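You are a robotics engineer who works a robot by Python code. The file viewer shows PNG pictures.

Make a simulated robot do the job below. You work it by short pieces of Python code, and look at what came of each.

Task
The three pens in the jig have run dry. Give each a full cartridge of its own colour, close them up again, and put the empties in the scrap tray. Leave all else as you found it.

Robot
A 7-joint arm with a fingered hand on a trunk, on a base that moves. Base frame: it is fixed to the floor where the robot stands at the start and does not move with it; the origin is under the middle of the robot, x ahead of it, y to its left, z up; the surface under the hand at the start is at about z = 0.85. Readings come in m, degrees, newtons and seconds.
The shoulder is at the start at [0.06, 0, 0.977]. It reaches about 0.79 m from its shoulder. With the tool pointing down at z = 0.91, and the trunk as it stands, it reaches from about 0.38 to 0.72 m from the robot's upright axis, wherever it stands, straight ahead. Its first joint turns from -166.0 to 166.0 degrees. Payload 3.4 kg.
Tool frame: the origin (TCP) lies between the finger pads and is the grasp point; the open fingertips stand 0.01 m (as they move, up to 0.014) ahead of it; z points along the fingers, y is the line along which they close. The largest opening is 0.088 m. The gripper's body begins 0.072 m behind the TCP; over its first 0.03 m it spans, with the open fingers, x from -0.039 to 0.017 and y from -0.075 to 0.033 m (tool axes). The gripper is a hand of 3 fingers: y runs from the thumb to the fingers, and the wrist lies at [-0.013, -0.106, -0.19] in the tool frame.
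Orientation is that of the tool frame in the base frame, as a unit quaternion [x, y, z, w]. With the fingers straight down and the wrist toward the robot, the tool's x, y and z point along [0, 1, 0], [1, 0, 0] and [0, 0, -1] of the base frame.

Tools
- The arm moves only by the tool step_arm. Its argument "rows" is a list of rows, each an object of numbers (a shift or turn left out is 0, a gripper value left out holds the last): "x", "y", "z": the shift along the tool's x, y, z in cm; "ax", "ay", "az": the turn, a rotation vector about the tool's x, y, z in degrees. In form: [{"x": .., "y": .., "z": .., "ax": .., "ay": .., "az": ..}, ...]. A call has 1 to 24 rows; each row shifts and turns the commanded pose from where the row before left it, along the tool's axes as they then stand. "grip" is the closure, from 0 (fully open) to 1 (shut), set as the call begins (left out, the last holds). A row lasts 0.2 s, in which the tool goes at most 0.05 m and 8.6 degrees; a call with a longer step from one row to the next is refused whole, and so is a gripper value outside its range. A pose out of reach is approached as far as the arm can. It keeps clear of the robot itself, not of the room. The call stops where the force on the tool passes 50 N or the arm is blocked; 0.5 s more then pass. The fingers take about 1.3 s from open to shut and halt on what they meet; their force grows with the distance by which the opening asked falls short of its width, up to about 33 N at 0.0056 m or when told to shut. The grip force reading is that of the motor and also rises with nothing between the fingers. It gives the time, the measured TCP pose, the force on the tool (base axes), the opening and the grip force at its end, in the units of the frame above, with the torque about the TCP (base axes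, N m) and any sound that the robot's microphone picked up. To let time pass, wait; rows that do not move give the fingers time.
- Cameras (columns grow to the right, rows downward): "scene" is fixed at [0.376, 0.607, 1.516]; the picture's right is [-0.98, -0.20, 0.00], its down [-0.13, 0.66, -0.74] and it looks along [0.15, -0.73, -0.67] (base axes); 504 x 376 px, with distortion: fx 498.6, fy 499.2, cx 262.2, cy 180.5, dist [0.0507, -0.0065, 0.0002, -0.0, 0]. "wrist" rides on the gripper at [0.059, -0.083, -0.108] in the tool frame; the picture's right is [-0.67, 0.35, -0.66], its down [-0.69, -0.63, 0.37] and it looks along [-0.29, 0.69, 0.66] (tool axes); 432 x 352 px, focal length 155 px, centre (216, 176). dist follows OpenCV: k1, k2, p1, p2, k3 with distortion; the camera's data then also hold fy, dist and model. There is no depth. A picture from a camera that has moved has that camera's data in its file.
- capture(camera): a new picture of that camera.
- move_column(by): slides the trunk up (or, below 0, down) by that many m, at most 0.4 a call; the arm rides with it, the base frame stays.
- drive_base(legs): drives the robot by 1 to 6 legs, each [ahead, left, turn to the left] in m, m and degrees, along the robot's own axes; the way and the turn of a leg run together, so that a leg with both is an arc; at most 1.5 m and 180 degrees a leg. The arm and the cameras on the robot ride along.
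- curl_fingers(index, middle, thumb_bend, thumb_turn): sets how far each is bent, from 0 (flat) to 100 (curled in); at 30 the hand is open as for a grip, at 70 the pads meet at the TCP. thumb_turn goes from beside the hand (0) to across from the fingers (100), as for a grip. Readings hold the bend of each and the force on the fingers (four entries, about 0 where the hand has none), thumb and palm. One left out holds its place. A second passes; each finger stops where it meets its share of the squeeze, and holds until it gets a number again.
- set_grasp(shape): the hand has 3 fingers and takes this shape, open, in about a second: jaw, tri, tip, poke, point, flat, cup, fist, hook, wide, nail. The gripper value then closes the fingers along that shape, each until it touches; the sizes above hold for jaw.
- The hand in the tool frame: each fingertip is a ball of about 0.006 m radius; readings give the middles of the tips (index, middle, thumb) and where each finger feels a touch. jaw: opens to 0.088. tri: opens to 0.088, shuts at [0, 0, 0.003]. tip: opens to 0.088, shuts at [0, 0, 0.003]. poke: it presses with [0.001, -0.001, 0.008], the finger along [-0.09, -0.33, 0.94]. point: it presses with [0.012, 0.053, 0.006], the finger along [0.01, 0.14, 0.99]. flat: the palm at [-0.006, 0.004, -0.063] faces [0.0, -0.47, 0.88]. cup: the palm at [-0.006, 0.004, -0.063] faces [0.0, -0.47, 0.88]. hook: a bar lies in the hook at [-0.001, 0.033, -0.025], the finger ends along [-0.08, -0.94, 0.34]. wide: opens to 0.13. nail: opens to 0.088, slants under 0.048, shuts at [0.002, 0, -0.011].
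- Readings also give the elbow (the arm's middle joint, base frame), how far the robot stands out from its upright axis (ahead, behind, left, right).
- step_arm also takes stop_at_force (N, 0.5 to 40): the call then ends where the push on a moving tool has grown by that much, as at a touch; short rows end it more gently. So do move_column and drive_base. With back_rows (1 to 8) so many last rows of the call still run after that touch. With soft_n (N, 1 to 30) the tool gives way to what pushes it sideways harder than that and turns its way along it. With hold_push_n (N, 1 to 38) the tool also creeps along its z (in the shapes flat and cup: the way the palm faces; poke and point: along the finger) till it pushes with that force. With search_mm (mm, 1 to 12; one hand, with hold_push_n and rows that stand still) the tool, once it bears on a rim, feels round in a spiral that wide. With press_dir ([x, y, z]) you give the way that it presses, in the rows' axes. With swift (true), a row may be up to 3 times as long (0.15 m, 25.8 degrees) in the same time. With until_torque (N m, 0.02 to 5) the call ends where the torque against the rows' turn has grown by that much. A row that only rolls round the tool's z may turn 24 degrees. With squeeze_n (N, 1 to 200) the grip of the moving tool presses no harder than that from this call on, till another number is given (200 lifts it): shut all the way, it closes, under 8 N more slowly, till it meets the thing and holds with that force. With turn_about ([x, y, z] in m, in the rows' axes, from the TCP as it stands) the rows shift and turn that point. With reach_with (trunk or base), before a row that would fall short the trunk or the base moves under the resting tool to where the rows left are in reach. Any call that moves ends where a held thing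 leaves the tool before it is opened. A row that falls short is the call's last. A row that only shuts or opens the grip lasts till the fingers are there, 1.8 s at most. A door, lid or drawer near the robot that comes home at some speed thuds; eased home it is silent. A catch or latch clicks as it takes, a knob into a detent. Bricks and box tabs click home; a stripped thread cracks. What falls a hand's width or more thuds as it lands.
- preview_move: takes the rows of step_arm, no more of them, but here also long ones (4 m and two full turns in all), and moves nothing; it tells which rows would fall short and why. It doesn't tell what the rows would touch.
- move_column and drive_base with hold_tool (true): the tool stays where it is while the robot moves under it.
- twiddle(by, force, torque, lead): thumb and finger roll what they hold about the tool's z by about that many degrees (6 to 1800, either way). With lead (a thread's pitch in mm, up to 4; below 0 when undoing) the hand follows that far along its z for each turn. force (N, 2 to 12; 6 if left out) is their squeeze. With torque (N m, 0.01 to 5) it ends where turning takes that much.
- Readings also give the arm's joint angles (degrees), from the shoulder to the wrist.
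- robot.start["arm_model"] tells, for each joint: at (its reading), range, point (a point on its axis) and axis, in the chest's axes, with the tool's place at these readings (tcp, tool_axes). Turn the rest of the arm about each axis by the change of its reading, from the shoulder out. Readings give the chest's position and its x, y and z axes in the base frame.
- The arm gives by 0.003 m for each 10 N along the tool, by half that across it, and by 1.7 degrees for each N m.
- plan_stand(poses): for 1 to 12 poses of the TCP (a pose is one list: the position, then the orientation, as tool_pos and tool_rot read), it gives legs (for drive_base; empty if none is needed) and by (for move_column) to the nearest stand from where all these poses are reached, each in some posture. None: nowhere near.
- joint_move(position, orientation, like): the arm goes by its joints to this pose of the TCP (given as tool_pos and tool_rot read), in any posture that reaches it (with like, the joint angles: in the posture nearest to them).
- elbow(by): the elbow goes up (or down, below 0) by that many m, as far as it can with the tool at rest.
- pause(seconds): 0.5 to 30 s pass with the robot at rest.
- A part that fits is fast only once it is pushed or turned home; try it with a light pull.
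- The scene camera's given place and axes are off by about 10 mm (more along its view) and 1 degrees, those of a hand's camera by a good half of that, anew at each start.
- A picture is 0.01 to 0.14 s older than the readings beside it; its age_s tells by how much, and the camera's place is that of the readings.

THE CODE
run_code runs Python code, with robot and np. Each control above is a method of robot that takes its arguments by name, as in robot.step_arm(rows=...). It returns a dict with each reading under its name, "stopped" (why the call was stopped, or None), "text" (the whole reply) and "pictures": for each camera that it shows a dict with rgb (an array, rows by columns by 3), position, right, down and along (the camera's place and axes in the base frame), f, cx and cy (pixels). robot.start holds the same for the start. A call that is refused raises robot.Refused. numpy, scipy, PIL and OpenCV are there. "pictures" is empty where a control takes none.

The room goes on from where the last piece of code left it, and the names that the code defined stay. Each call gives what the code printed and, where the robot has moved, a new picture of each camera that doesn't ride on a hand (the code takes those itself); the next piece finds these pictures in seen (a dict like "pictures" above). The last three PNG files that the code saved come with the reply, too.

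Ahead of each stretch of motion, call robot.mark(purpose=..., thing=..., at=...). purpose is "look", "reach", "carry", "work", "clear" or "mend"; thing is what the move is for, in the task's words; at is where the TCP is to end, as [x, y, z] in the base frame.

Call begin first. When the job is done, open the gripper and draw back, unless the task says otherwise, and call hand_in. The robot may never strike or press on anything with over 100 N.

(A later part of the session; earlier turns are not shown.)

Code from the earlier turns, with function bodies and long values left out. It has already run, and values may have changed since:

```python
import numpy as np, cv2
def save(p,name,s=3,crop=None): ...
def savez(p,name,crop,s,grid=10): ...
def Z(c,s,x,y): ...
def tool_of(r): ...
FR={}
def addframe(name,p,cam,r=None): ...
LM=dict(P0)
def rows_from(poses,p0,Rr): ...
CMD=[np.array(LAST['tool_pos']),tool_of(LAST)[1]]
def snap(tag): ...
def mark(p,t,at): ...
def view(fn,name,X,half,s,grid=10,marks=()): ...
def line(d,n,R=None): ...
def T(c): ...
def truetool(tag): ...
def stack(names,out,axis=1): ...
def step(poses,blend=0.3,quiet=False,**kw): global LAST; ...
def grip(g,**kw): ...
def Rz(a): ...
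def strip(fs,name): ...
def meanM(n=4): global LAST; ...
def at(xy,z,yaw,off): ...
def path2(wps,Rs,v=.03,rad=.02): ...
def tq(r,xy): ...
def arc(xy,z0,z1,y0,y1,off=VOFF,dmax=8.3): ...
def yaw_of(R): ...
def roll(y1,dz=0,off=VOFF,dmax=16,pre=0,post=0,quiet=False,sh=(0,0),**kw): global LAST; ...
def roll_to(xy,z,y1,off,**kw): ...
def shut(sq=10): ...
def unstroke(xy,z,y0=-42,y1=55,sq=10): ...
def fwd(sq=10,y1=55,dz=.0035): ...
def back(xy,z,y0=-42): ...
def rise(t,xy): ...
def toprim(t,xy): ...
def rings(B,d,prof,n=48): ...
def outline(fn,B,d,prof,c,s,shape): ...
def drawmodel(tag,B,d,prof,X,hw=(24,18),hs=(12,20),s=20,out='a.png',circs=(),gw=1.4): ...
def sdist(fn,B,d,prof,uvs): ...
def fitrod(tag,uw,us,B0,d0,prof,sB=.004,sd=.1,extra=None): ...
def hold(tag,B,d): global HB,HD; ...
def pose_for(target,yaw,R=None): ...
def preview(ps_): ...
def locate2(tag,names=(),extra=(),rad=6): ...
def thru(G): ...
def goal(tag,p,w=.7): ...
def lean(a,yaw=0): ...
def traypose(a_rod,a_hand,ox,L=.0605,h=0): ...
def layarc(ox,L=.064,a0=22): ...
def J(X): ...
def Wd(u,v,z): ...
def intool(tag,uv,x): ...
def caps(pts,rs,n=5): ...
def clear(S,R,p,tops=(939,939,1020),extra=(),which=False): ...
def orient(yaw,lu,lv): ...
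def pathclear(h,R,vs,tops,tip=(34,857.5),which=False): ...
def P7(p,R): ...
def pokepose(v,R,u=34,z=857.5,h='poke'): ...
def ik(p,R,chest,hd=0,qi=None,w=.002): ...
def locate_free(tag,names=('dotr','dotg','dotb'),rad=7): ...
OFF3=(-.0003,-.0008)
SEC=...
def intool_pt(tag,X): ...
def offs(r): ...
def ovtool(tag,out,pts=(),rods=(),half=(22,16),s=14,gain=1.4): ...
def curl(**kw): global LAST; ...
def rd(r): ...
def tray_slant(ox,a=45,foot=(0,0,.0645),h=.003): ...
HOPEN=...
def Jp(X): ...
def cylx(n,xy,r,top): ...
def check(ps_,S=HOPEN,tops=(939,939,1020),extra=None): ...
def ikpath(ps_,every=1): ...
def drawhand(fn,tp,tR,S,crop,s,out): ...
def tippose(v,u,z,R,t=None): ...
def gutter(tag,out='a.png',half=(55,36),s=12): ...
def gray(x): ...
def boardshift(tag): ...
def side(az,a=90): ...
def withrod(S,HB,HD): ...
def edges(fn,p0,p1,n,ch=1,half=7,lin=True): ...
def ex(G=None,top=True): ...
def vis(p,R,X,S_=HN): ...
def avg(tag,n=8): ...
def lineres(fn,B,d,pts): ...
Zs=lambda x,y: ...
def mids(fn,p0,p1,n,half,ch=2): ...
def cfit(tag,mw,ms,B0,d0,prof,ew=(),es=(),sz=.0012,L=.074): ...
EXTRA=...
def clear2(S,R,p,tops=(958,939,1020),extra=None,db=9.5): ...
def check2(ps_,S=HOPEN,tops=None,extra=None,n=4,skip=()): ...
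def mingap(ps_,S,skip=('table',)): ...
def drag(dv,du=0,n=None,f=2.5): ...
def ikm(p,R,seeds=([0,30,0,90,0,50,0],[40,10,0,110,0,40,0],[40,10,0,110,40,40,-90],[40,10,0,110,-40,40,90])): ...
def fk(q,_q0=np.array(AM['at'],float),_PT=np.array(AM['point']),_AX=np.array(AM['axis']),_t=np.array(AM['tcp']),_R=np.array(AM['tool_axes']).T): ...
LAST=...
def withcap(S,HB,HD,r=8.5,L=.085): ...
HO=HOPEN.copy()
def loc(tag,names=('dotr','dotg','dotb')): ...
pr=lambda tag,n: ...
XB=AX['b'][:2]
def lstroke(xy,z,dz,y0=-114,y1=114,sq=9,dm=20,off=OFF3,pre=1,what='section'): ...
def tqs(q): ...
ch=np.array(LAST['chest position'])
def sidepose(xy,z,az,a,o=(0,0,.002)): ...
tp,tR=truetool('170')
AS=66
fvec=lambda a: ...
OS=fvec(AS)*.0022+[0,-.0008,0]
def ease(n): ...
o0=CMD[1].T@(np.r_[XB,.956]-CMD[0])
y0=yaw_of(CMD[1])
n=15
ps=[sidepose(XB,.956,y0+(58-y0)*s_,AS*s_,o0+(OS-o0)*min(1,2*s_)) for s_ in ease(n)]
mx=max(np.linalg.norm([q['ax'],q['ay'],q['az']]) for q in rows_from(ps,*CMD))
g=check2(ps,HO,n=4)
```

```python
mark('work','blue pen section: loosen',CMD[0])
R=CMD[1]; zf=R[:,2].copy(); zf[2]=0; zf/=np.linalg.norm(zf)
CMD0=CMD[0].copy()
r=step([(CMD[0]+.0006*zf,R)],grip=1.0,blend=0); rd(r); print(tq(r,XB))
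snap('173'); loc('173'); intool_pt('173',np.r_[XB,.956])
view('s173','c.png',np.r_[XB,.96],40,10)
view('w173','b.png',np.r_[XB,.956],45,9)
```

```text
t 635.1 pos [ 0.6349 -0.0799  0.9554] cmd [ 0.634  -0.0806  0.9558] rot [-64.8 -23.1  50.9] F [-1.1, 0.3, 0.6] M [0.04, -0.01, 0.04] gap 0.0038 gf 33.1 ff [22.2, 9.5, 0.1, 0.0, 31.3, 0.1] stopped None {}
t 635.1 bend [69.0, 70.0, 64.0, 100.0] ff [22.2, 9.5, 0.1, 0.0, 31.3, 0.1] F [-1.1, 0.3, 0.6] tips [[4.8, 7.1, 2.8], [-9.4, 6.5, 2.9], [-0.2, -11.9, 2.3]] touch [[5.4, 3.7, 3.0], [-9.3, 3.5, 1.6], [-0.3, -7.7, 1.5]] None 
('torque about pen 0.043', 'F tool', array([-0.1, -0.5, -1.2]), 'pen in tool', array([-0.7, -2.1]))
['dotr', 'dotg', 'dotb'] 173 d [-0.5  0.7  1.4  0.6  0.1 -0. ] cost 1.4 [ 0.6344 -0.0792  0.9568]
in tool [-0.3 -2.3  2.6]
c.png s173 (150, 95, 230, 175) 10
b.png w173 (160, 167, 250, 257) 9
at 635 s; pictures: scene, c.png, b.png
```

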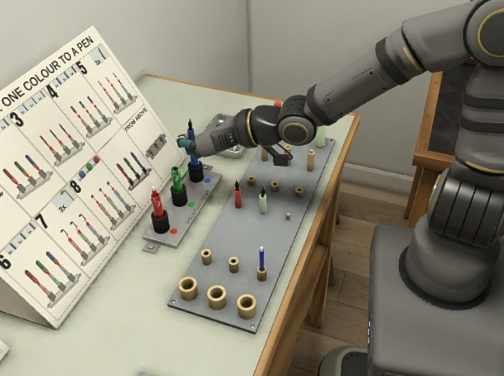

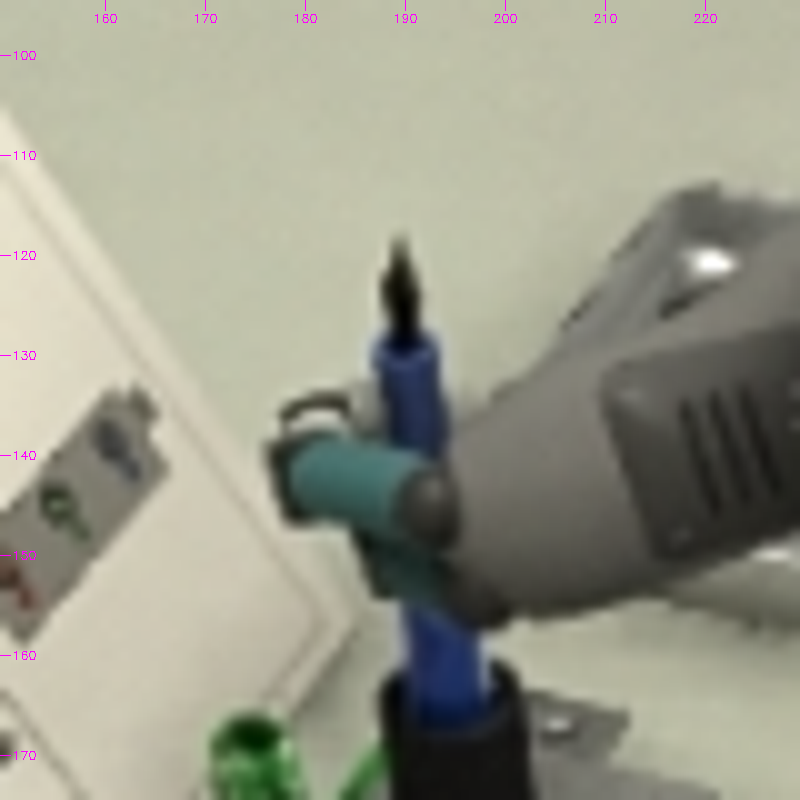

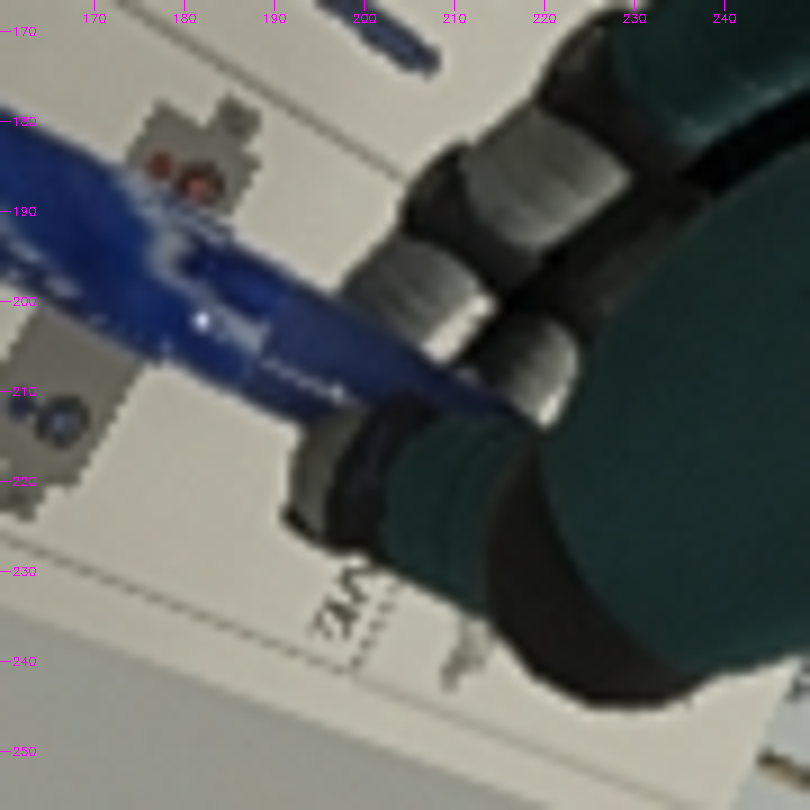

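```python
def about(c,deg,n,dz=0):
    p0,R0=CMD[0].copy(),CMD[1].copy(); c=np.r_[c[:2],0]
    return [(c+Rz(deg*s)@(p0-c)+[0,0,dz*s],Rz(deg*s)@R0) for s in ease(n)]
tp,tR=tool_of(LAST); c=CMD[0]+CMD[1]@np.array([-.0005,-.002,.0024]); print(c,XB)
ps_=about(c,40,8)
check2(ps_,HO,extra=EXTRA) 
r=step(ps_,blend=0); rd(r); print(tq(r,XB))
snap('174')
view('s174','c.png',np.r_[XB,.96],40,10)
view('w174','b.png',np.r_[XB,.956],45,9)
```

```text
[ 0.6345 -0.0837  0.9553] [ 0.6347 -0.0826]
[(6.4, 'pen2', [-9, 19, 2], 0), (18.9, 'pen1', [7, 36, -24], 0), (21.0, 'tp2', [62, -95, -122], 5), (23.2, 'tp1', [62, -95, -122], 7)]
t 637.2 pos [ 0.6322 -0.0818  0.9557] cmd [ 0.6322 -0.0816  0.9558] rot [-57.2 -47.1  85.2] F [-2.5, -0.1, 0.3] M [0.0, 0.08, -0.02] gap 0.0027 gf 33.3 ff [22.1, 11.7, 0.0, 0.0, 33.0, 0.0] stopped None {}
t 637.2 bend [68.0, 69.0, 64.0, 100.0] ff [22.1, 11.7, 0.0, 0.0, 33.0, 0.0] F [-2.5, -0.1, 0.3] tips [[5.1, 7.5, 4.0], [-10.1, 6.4, 3.7], [1.3, -11.0, 0.8]] touch [[4.7, 4.7, 4.5], [-9.6, 4.4, 1.6], [1.9, -7.7, 1.8]] None 
('torque about pen -0.018', 'F tool', array([ 0.7, -0.2, -2.4]), 'pen in tool', array([-1. , -0.7]))
c.png s174 (150, 95, 230, 175) 10
b.png w174 (160, 166, 250, 256) 9
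at 637 s; pictures: scene, c.png, b.png
```

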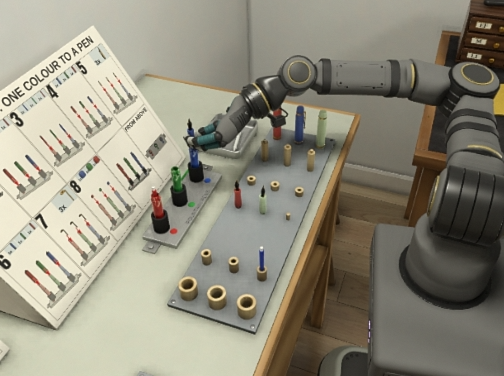

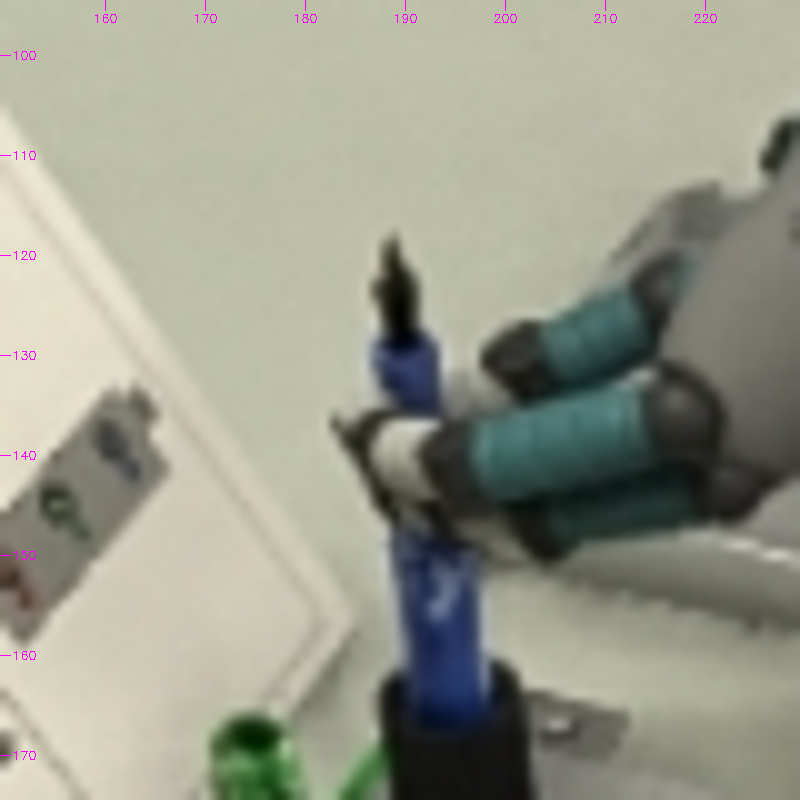

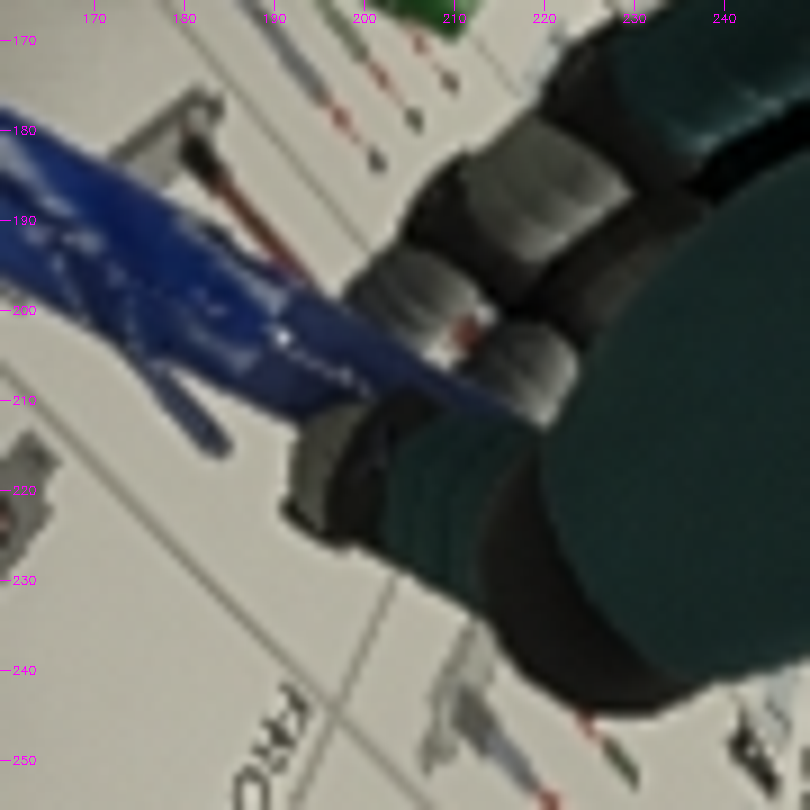

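```python
print(LAST['joints'] if 'joints' in LAST else LAST.keys())
def pivot(xy,z0,z1,az0,az1,a0,a1,o0,o1,n):
    return [sidepose(xy,z0+(z1-z0)*s,az0+(az1-az0)*s,a0+(a1-a0)*s,np.array(o0)*(1-s)+np.array(o1)*s) for s in ease(n)]
o0=CMD[1].T@(np.r_[XB,.956]-CMD[0]); print(o0)
ps_=pivot(XB,.956,.957,98,40,66,0,o0,np.r_[OFF3,0],16)
print(max(np.linalg.norm([q['ax'],q['ay'],q['az']]) for q in rows_from(ps_,*CMD)))
check2(ps_,HO,extra=EXTRA)
print(robot.preview_move(rows=rows_from(ps_+[at(XB,.957,y,OFF3) for y in (0,-60,-119)],*CMD))['text'])
```

```text
dict_keys(['stopped', 'text', 'clock', 'tool_pos', 'tool_rot', 'wrist_force', 'moment', 'finger_gap', 'grasp_force', 'shape', 'bend', 'finger forces', 'fingertips', 'touch', 'joint angles', 'elbow', "joints allow a turn about the tool's z of", 'trunk travel left (down, up)', 'robot x, y, heading', 'stands out', 'chest position', 'chest axes', 'pictures'])
[-0.0012 -0.0009  0.0023]
7.517268708047427
[(6.6, 'pen2', [-9, 19, 2], 0), (27.1, 'tp1', [62, -95, -122], 0), (28.1, 'pen1', [5, 30, -6], 5), (28.6, 'tp2', [62, -95, -122], 0)]
every row is in reach
fingertips at the last pose, as now bent (base frame): [[0.634, -0.091, 0.953], [0.623, -0.081, 0.953], [0.642, -0.075, 0.956]]
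at 637 s; pictures: scene
```

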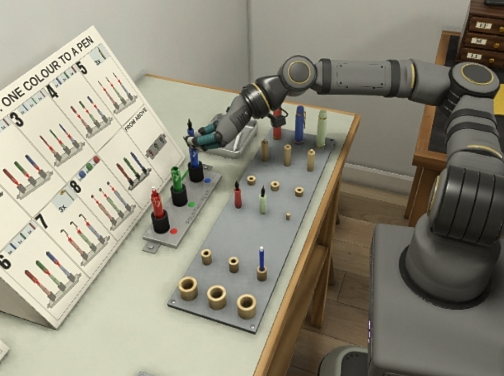

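```python
mark('work','blue pen section: unscrew',np.r_[XB,.957])
ps_=[(CMD[0].copy(),CMD[1].copy())]*2+pivot(XB,.956,.957,98,0,66,0,o0,np.r_[OFF3,0],21)
print(max(np.linalg.norm([q['ax'],q['ay'],q['az']]) for q in rows_from(ps_,*CMD)))
g=check2(ps_,HO,extra=EXTRA,skip=('pen2',))
assert g>12
r=step(ps_,grip=.70); print(r['joint angles'],r["joints allow a turn about the tool's z of"])
snap('175'); loc('175'); intool_pt('175',np.r_[XB,.957])
view('s175','c.png',np.r_[XB,.96],40,10)
view('w175','b.png',np.r_[XB,.956],45,9)
```

```text
7.730127990943285
[(23.2, 'tp1', [62, -95, -122], 0), (26.7, 'pen1', [6, 33, -15], 8), (26.9, 'tp2', [62, -95, -122], 0), (35.2, 'redcap', [62, -95, -122], 0)]
t 643.3 pos [ 0.6363 -0.0823  0.9568] cmd [ 0.6358 -0.0824  0.9569] rot [-0.1 -0.1 -0.3] F [0.3, 0.3, -0.3] M [0.0, 0.0, 0.0] gap 0.0254 gf 0.1 ff [0.0, 0.1, 0.1, 0.0, 0.0, 0.0] stopped None {}
[-115.8, -13.2, -126.5, 102.4, -13.8, 32.9, 3.8] [120.0, -110.0]
['dotr', 'dotg', 'dotb'] 175 d [ 0.4  0.5 -1.  -0.1 -0.1 -0. ] cost 1.0 [ 0.6367 -0.0818  0.9558]
in tool [-1.1 -1.8 -1.2]
c.png s175 (150, 95, 230, 175) 10
b.png w175 (161, 166, 251, 256) 9
at 643 s; pictures: scene, c.png, b.png
```

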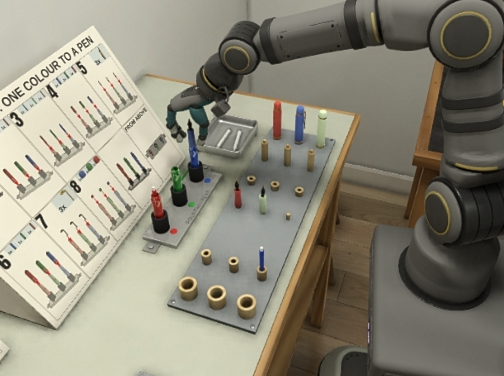

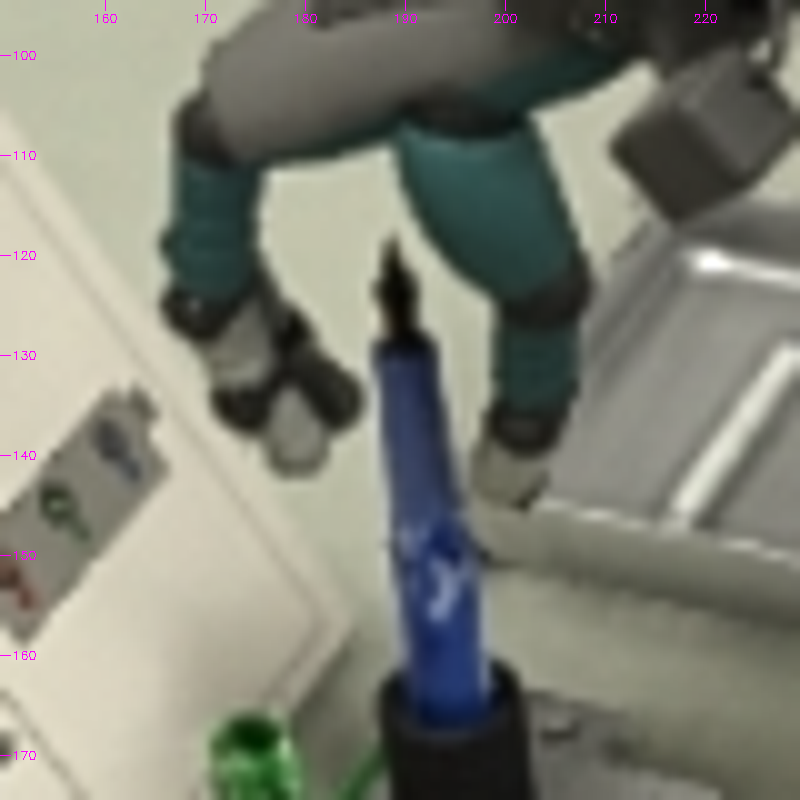

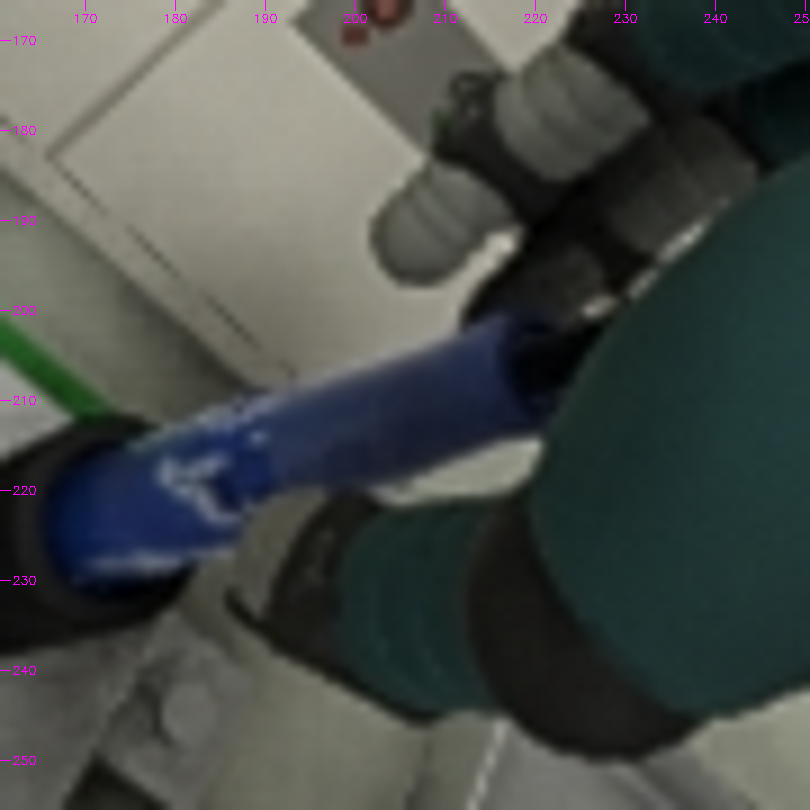

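```python
r=lstroke(XB,.9575,.0005,y0=-117,y1=104)
snap('176'); view('s176','c.png',np.r_[XB,.96],40,10)
view('w176','b.png',np.r_[XB,.956],45,9)
```

```text
open (645.4, [-0.5, -0.7, 0.4], 0.0244, None, False, [-0.4, -0.4]) shut 646.8 [0.1, 0.4, 0.7] [5.3, 2.8, 6.9] 0.0046
    650.0 [0.6347, -0.0836, 0.9571] 104 [-3.0, -3.6, -0.3] [6.9, 2.1, 10.9] [[6, 8, 5], [-9, 8, 2], [3, -10, 3]] torque about pen -0.013 None False 
c.png s176 (150, 95, 230, 175) 10
b.png w176 (159, 164, 249, 254) 9
at 650 s; pictures: scene, c.png, b.png
```

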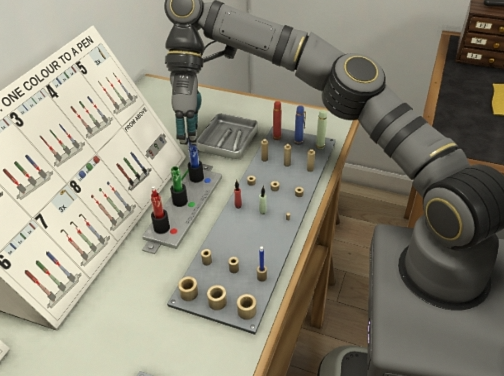

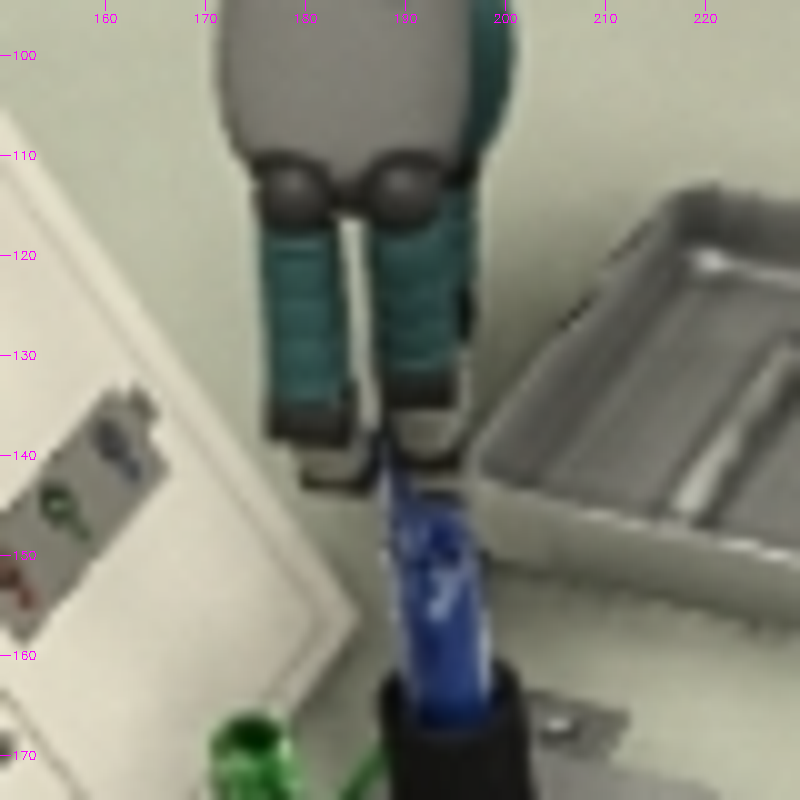

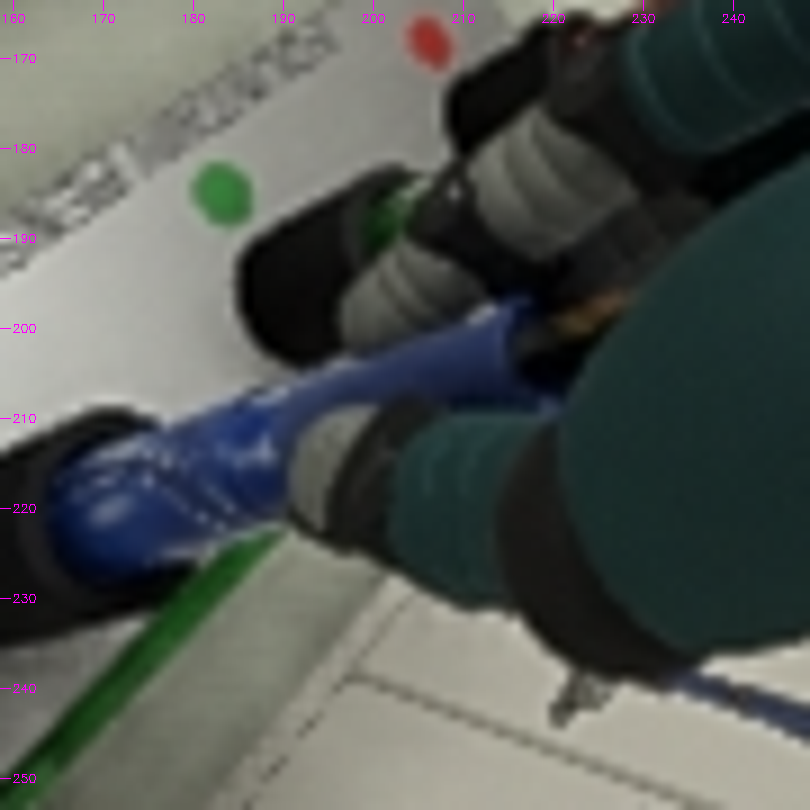

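```python
for i in range(4):
    r=lstroke(XB,.958+.0004*i,.0006,y0=-117,y1=104)
    if r['stopped'] or np.linalg.norm(r['wrist_force'])>8: break
snap('177'); view('s177','c.png',np.r_[XB,.96],40,10)
view('w177','b.png',np.r_[XB,.956],45,9)
```

```text
open (654.9, [-0.1, 0.0, -0.2], 0.0232, None, False, [-0.7, 0.6]) shut 656.3 [0.2, -1.5, 0.4] [6.4, 1.8, 6.1] 0.0041
    659.5 [0.6339, -0.0826, 0.9584] 103 [-4.5, -3.5, -0.2] [7.4, 1.8, 11.0] [[5, 8, 4], [-8, 6, 3], [2, -10, 3]] torque about pen 0.003 None False 
open (663.7, [0.4, 1.1, -0.2], 0.0253, None, False, [0.2, -0.3]) shut 665.1 [0.1, -1.1, 0.1] [5.3, 1.7, 5.3] 0.0064
    668.4 [0.6351, -0.0829, 0.9588] 104 [-0.2, -3.4, 1.9] [6.0, 2.8, 10.1] [[7, 8, 4], [-9, 3, 3], [2, -11, 1]] torque about pen -0.021 None False 
open (672.4, [0.3, 0.1, 0.0], 0.0241, None, False, [-1.0, -0.4]) shut 673.8 [0.7, -1.9, -0.1] [4.9, 1.7, 5.0] 0.0066
    677.2 [0.6346, -0.0827, 0.9585] 104 [0.2, -1.9, -0.3] [5.7, 2.7, 9.6] [[6, 8, 3], [-9, 4, 4], [0, -11, 3]] torque about pen -0.010 None False 
open (681.0, [0.5, -0.7, 0.0], 0.0248, None, False, [0.7, -0.3]) shut 682.9 [0.5, -1.3, 0.3] [5.8, 1.2, 5.5] 0.0046
    686.1 [0.635, -0.0831, 0.9579] 104 [1.7, -2.2, -0.4] [5.9, 4.3, 8.6] [[6, 8, 4], [-10, 3, 3], [1, -11, 2]] torque about pen 0.010 None False 
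c.png s177 (150, 95, 230, 175) 10
b.png w177 (159, 165, 249, 255) 9
at 686 s; pictures: scene, c.png, b.png
```

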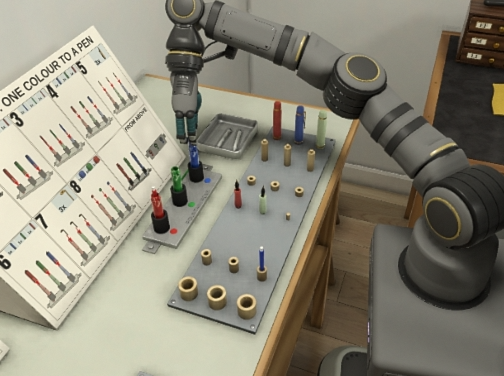

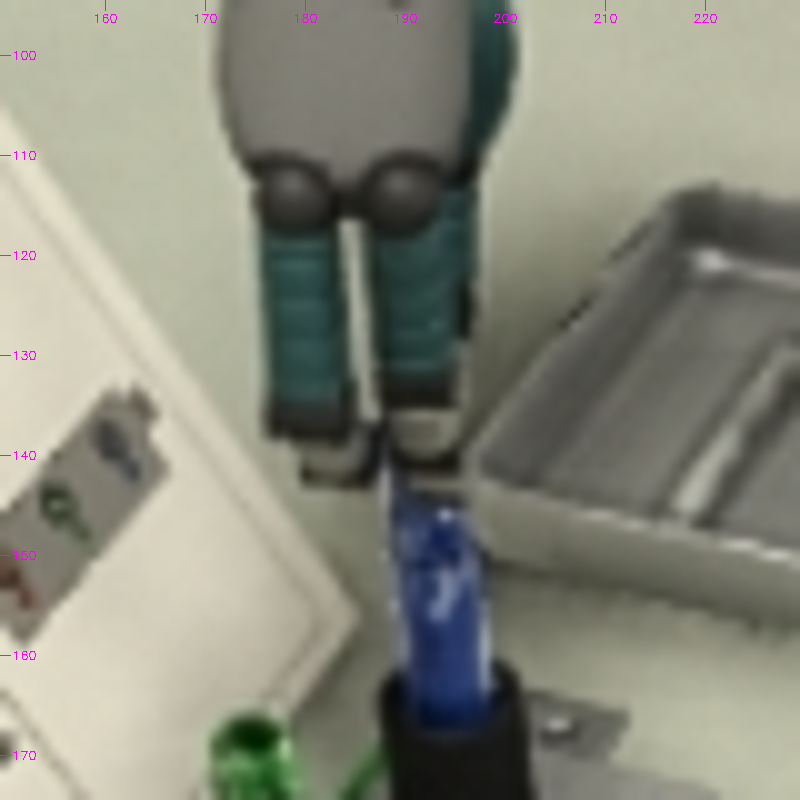

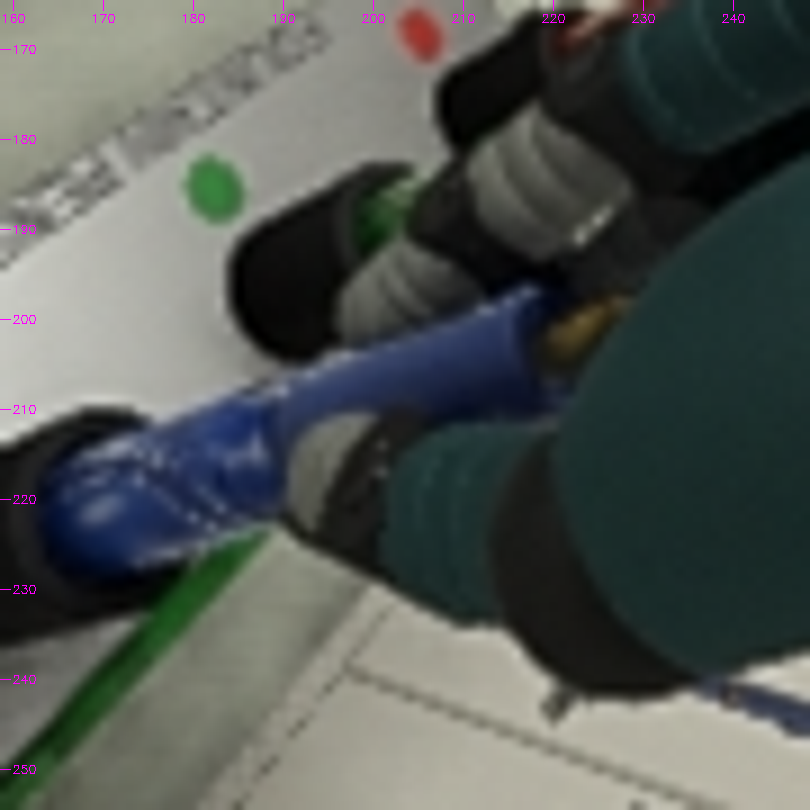

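```python
def lstroke2(xy,z,dz,tag,y0=-117,y1=104,sq=9,dm=20,off=OFF3):
    r=roll_to(xy,z,y0,off,grip=.72,pre=1,quiet=True,dmax=23.5,squeeze_n=sq); t=(r['clock'],r['wrist_force'],r['finger_gap'],r['stopped'],'reach' in r['text'],tq(r,xy)[4].tolist())
    snap(tag+'o')
    r=grip(1.0,quiet=True); print('open',t,'shut',r['clock'],r['wrist_force'],[r['finger forces'][k] for k in(0,1,4)],r['finger_gap'])
    addframe('w'+tag+'a',robot.capture(camera='wrist')['pictures']['wrist'],'wrist')
    r=roll(y1,dz=dz,dmax=dm,off=off,quiet=True); print('   ',r['clock'],r['tool_pos'],round(yaw_of(tool_of(r)[1])),r['wrist_force'],[r['finger forces'][k] for k in(0,1,4)],np.round(np.array(r['fingertips'])*1000).astype(int).tolist(),tq(r,xy)[0],r['stopped'],'reach' in r['text'],r.get('heard',''))
    if r['stopped'] and 'measured' in r['stopped']: CMD[0],CMD[1]=tool_of(r)
    snap(tag)
    for k,n in (('a','a.png'),('','b.png')): savez(FR['w'+tag+k]['p'],n,(180,185,240,235),10,10)
    stack(['a.png','b.png'],'b.png'); view('s'+tag+'o','c.png',np.r_[xy,.96],30,10)
    return r
r=lstroke2(XB,.9595,.0015,'178')
```

```text
open (690.1, [0.0, 0.4, 0.5], 0.0249, None, False, [-0.3, -0.7]) shut 691.5 [-0.7, 0.2, -0.6] [0.4, 0.8, 0.8] 0.0082
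    695.0 [0.6343, -0.0833, 0.9594] 104 [0.1, -2.8, -1.6] [4.8, 2.2, 8.9] [[5, 9, 3], [-9, 4, 3], [0, -10, 2]] torque about pen -0.009 None False 
c.png s178o (160, 105, 220, 165) 10
at 695 s; pictures: scene, a.png, b.png, c.png
```

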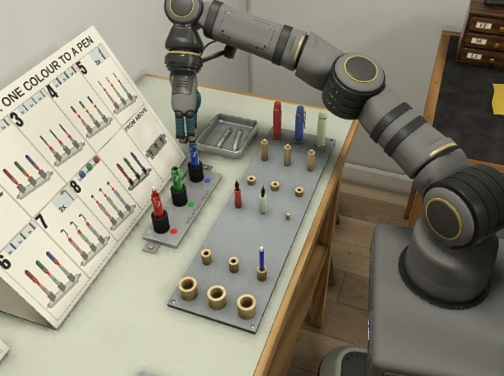

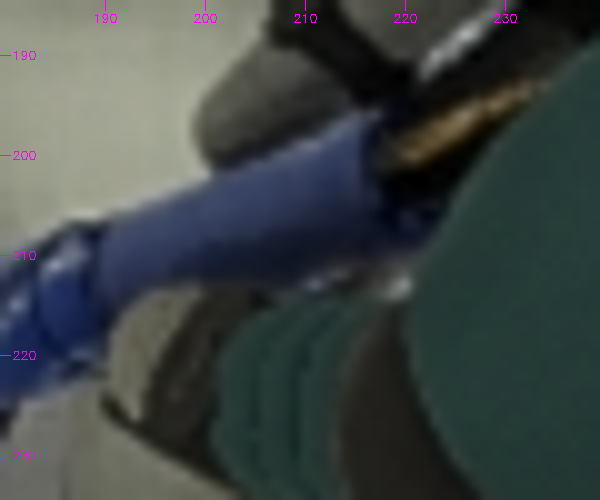

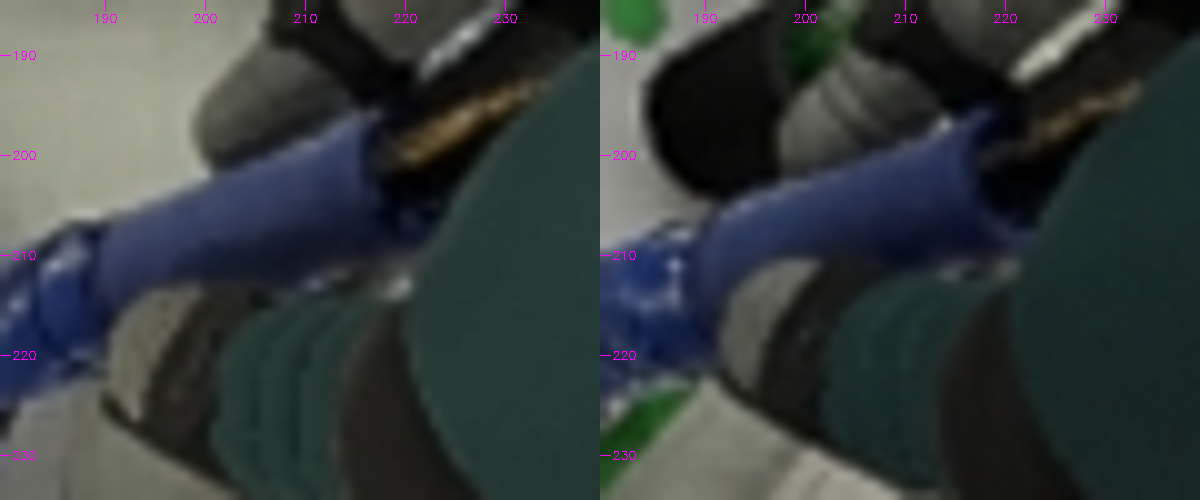

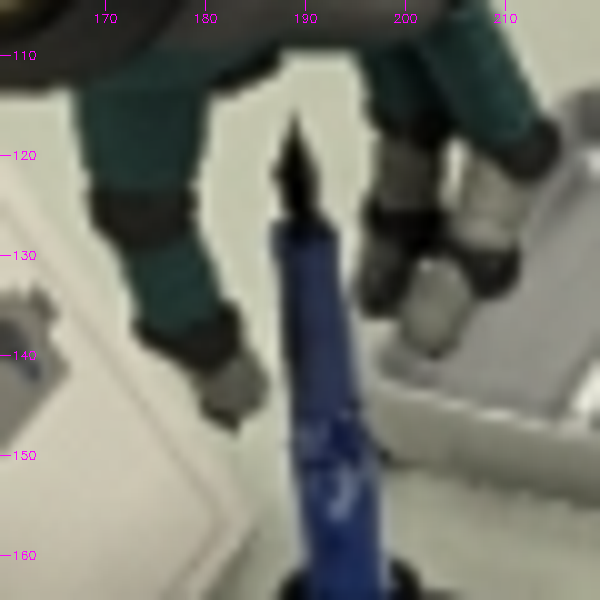

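```python
r=lstroke2(XB,.9595,.004,'179',y0=-100,y1=85,sq=8)
print(r['text'][:300])
```

```text
open (698.6, [-1.0, 0.2, 1.5], 0.0255, None, False, [0.4, -0.3]) shut 700.1 [0.2, -1.0, -1.0] [4.5, 1.9, 4.6] 0.006
    702.9 [0.6329, -0.0825, 0.9616] 85 [-0.3, -1.9, -0.9] [4.6, 2.1, 6.9] [[6, 8, 4], [-9, 5, 3], [-1, -11, 3]] torque about pen 0.014 None False 
c.png s179o (160, 105, 220, 165) 10
clock: 702.9
tool_pos: [0.6329, -0.0825, 0.9616]
tool_rot: [0.124, 0.992, 0.001, 0.002]
wrist_force: [-0.3, -1.9, -0.9]
moment: [0.01, 0.0, 0.01]
finger_gap: 0.0041
grasp_force: 7.9
shape: jaw
bend: [68.0, 70.0, 66.0, 100.0]
finger forces: [4.6, 2.1, 0.0, 0.0, 6.9, 0.0]
fingertips: [[0.0057, 0.0083,
at 703 s; pictures: scene, a.png, b.png, c.png
```

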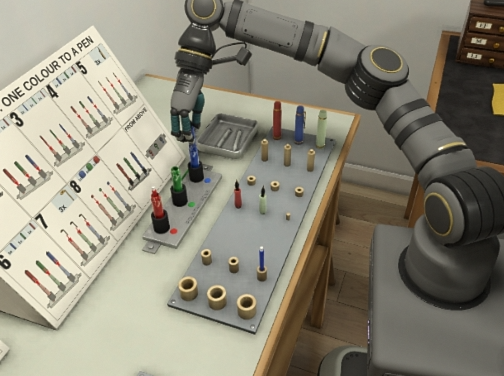

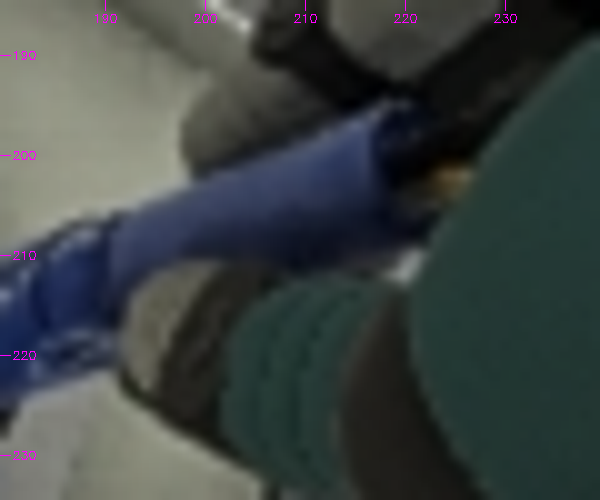

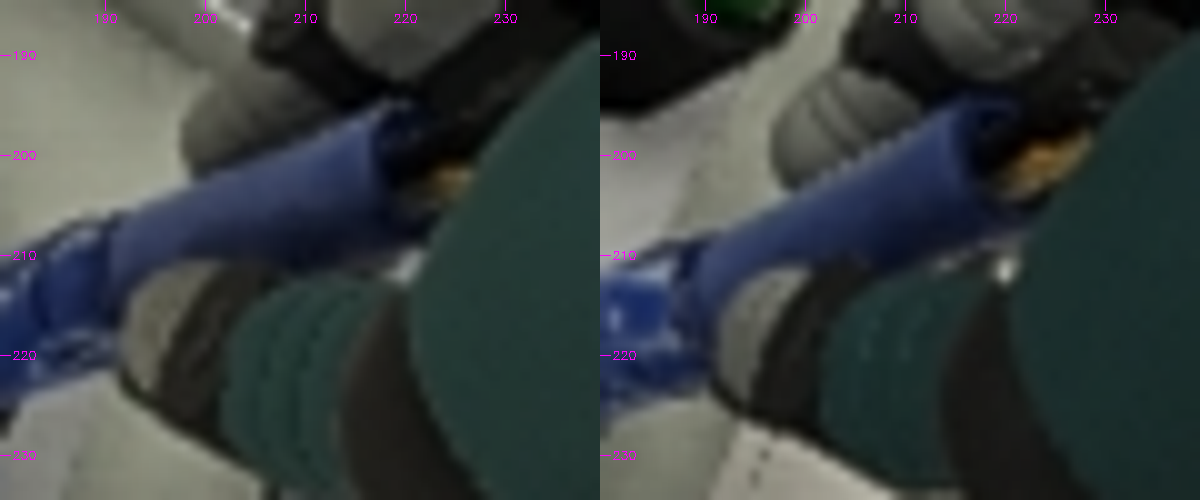

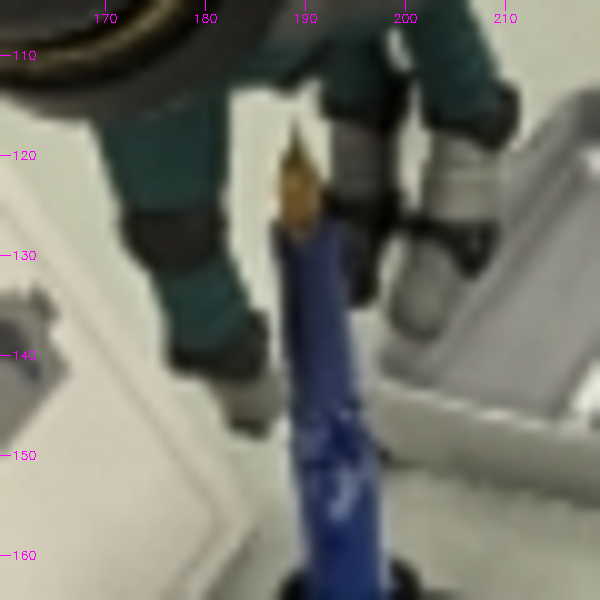

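```python
mark('carry','blue pen section',np.r_[LM['sp3'][:2],.882])
CMD[0]=CMD[0]+.5*(np.array(LAST['tool_pos'])-CMD[0])*np.array([1,1,0])
r=step(line((0,0,.026),4),stop_at_force=3,squeeze_n=6.5); rd(r)
snap('180'); loc('180')
savez(FR['w180']['p'],'b.png',(160,175,250,245),10,10); view('s180','c.png',np.r_[XB,.97],30,12)
print(SEC)
```

```text
t 704.4 pos [ 0.6342 -0.0821  0.9881] cmd [ 0.6339 -0.0821  0.9891] rot [-0.2 -0.2 84.9] F [-0.8, 0.1, -0.2] M [0.0, -0.03, 0.03] gap 0.0059 gf 4.3 ff [4.6, 1.5, 0.0, 0.0, 4.6, 0.0] stopped None {}
t 704.4 bend [67.0, 70.0, 66.0, 100.0] ff [4.6, 1.5, 0.0, 0.0, 4.6, 0.0] F [-0.8, 0.1, -0.2] tips [[5.6, 9.2, 3.7], [-9.0, 5.2, 3.1], [0.8, -11.1, 2.2]] touch [[4.5, 5.6, 2.6], [-5.1, 4.4, 2.8], [1.6, -6.3, 3.0]] None 
['dotr', 'dotg', 'dotb'] 180 d [ 0.6  0.2 -0.   0.  -0.2 -0.2] cost 0.5 [ 0.6348 -0.0819  0.9881]
c.png s180 (160, 101, 220, 161) 12
[[0.     0.0051]
 [0.003  0.0051]
 [0.0031 0.0062]
 [0.008  0.0065]
 [0.014  0.0062]
 [0.022  0.0056]
 [0.031  0.0052]
 [0.037  0.0054]
 [0.0415 0.0057]]
at 704 s; pictures: scene, b.png, c.png
```

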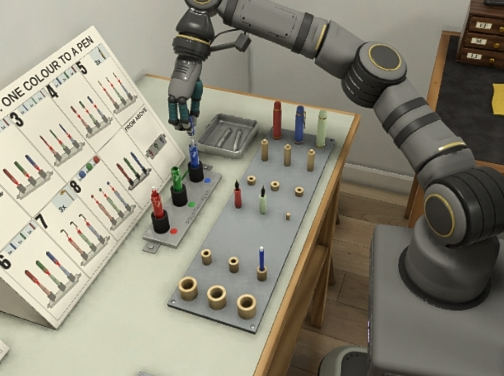

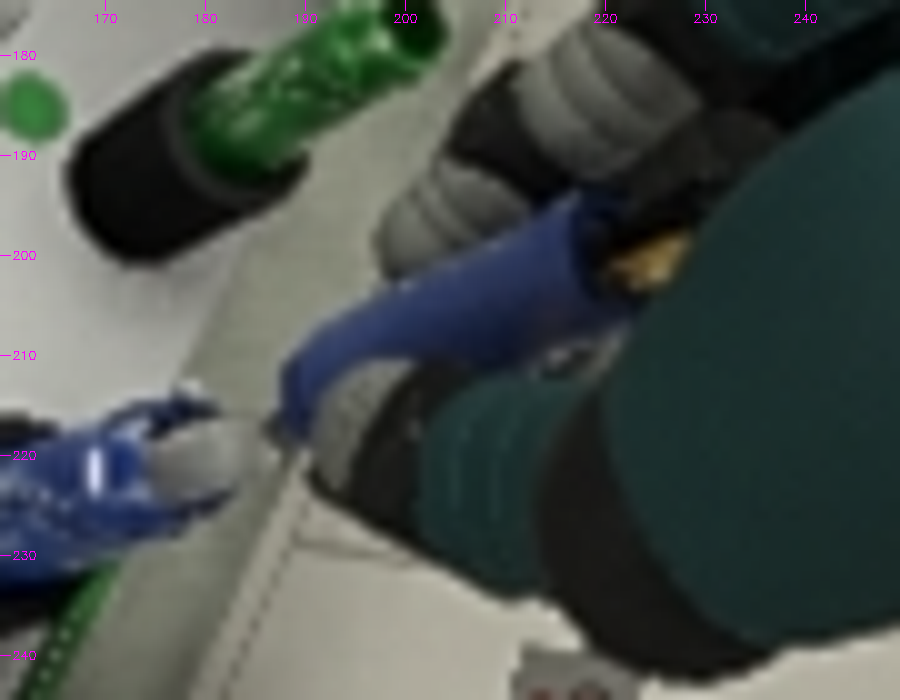

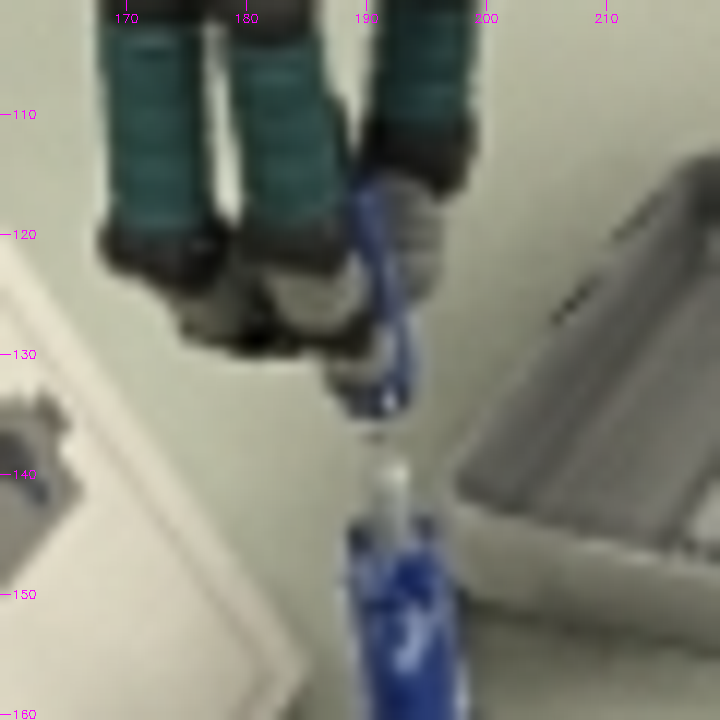

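```python
c=(160,175); zz=lambda x,y:Z(c,10,x,y)
uw=[zz(300,352),zz(335,322),zz(283,385),zz(283,415),zz(480,243),zz(530,217),zz(570,196),zz(600,338),zz(560,345),zz(625,322),zz(300,442)]
c2=(160,101); z2=lambda x,y:Z(c2,12,x,y)
us=[z2(415,370),z2(413,395),z2(385,420),z2(360,418),z2(408,330)]
tp,tR=truetool('180')
B,d=fitrod('180',uw,us,tp+[0,0,-.021],[0,0,1.],SEC,sB=(.003,.003,.002))
drawmodel('180',B,d,SEC,tp,hw=(30,22),hs=(12,18),s=14)
hold('180',B,d)
print(LM['sp3'])
for yw in (60,70,80,90):
    p,R=pose_for(np.r_[LM['sp3'][:2],.877],yw); print(yw,robot.preview_move(rows=rows_from([(p+[0,0,.09],R),(p,R),(p-[0,0,.02],R)],*CMD))['text'][:200])
```

```text
B [ 0.6348 -0.0817  0.9661] lean deg [-4.1  2.8] res [-0.3 -0.1 -0.1 -0.   0.6 -0.   0.1  0.5 -0.3  0.1 -0.   0.3  0.6  0.3 -0.  -0.1] sd [0.32 0.32 0.44 0.89 0.91]
c1.png w180 (175, 188, 235, 232) 14
c2.png s180 (177, 105, 201, 141) 14
in tool: foot [ 0.2  0.2 22. ] axis [ 0.077  0.03  -0.997]
[ 0.4443 -0.0057  0.8706]
60 every row is in reach
fingertips at the last pose, as now bent (base frame): [[0.447, 0.005, 0.874], [0.456, -0.008, 0.873], [0.439, -0.014, 0.875]]
70 every row is in reach
fingertips at the last pose, as now bent (base frame): [[0.446, 0.005, 0.874], [0.457, -0.006, 0.873], [0.44, -0.015, 0.875]]
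80 every row is in reach
fingertips at the last pose, as now bent (base frame): [[0.444, 0.005, 0.874], [0.457, -0.004, 0.873], [0.442, -0.016, 0.875]]
90 every row is in reach
fingertips at the last pose, as now bent (base frame): [[0.442, 0.004, 0.874], [0.457, -0.002, 0.873], [0.444, -0.016, 0.875]]
at 704 s; pictures: scene, a.png
```

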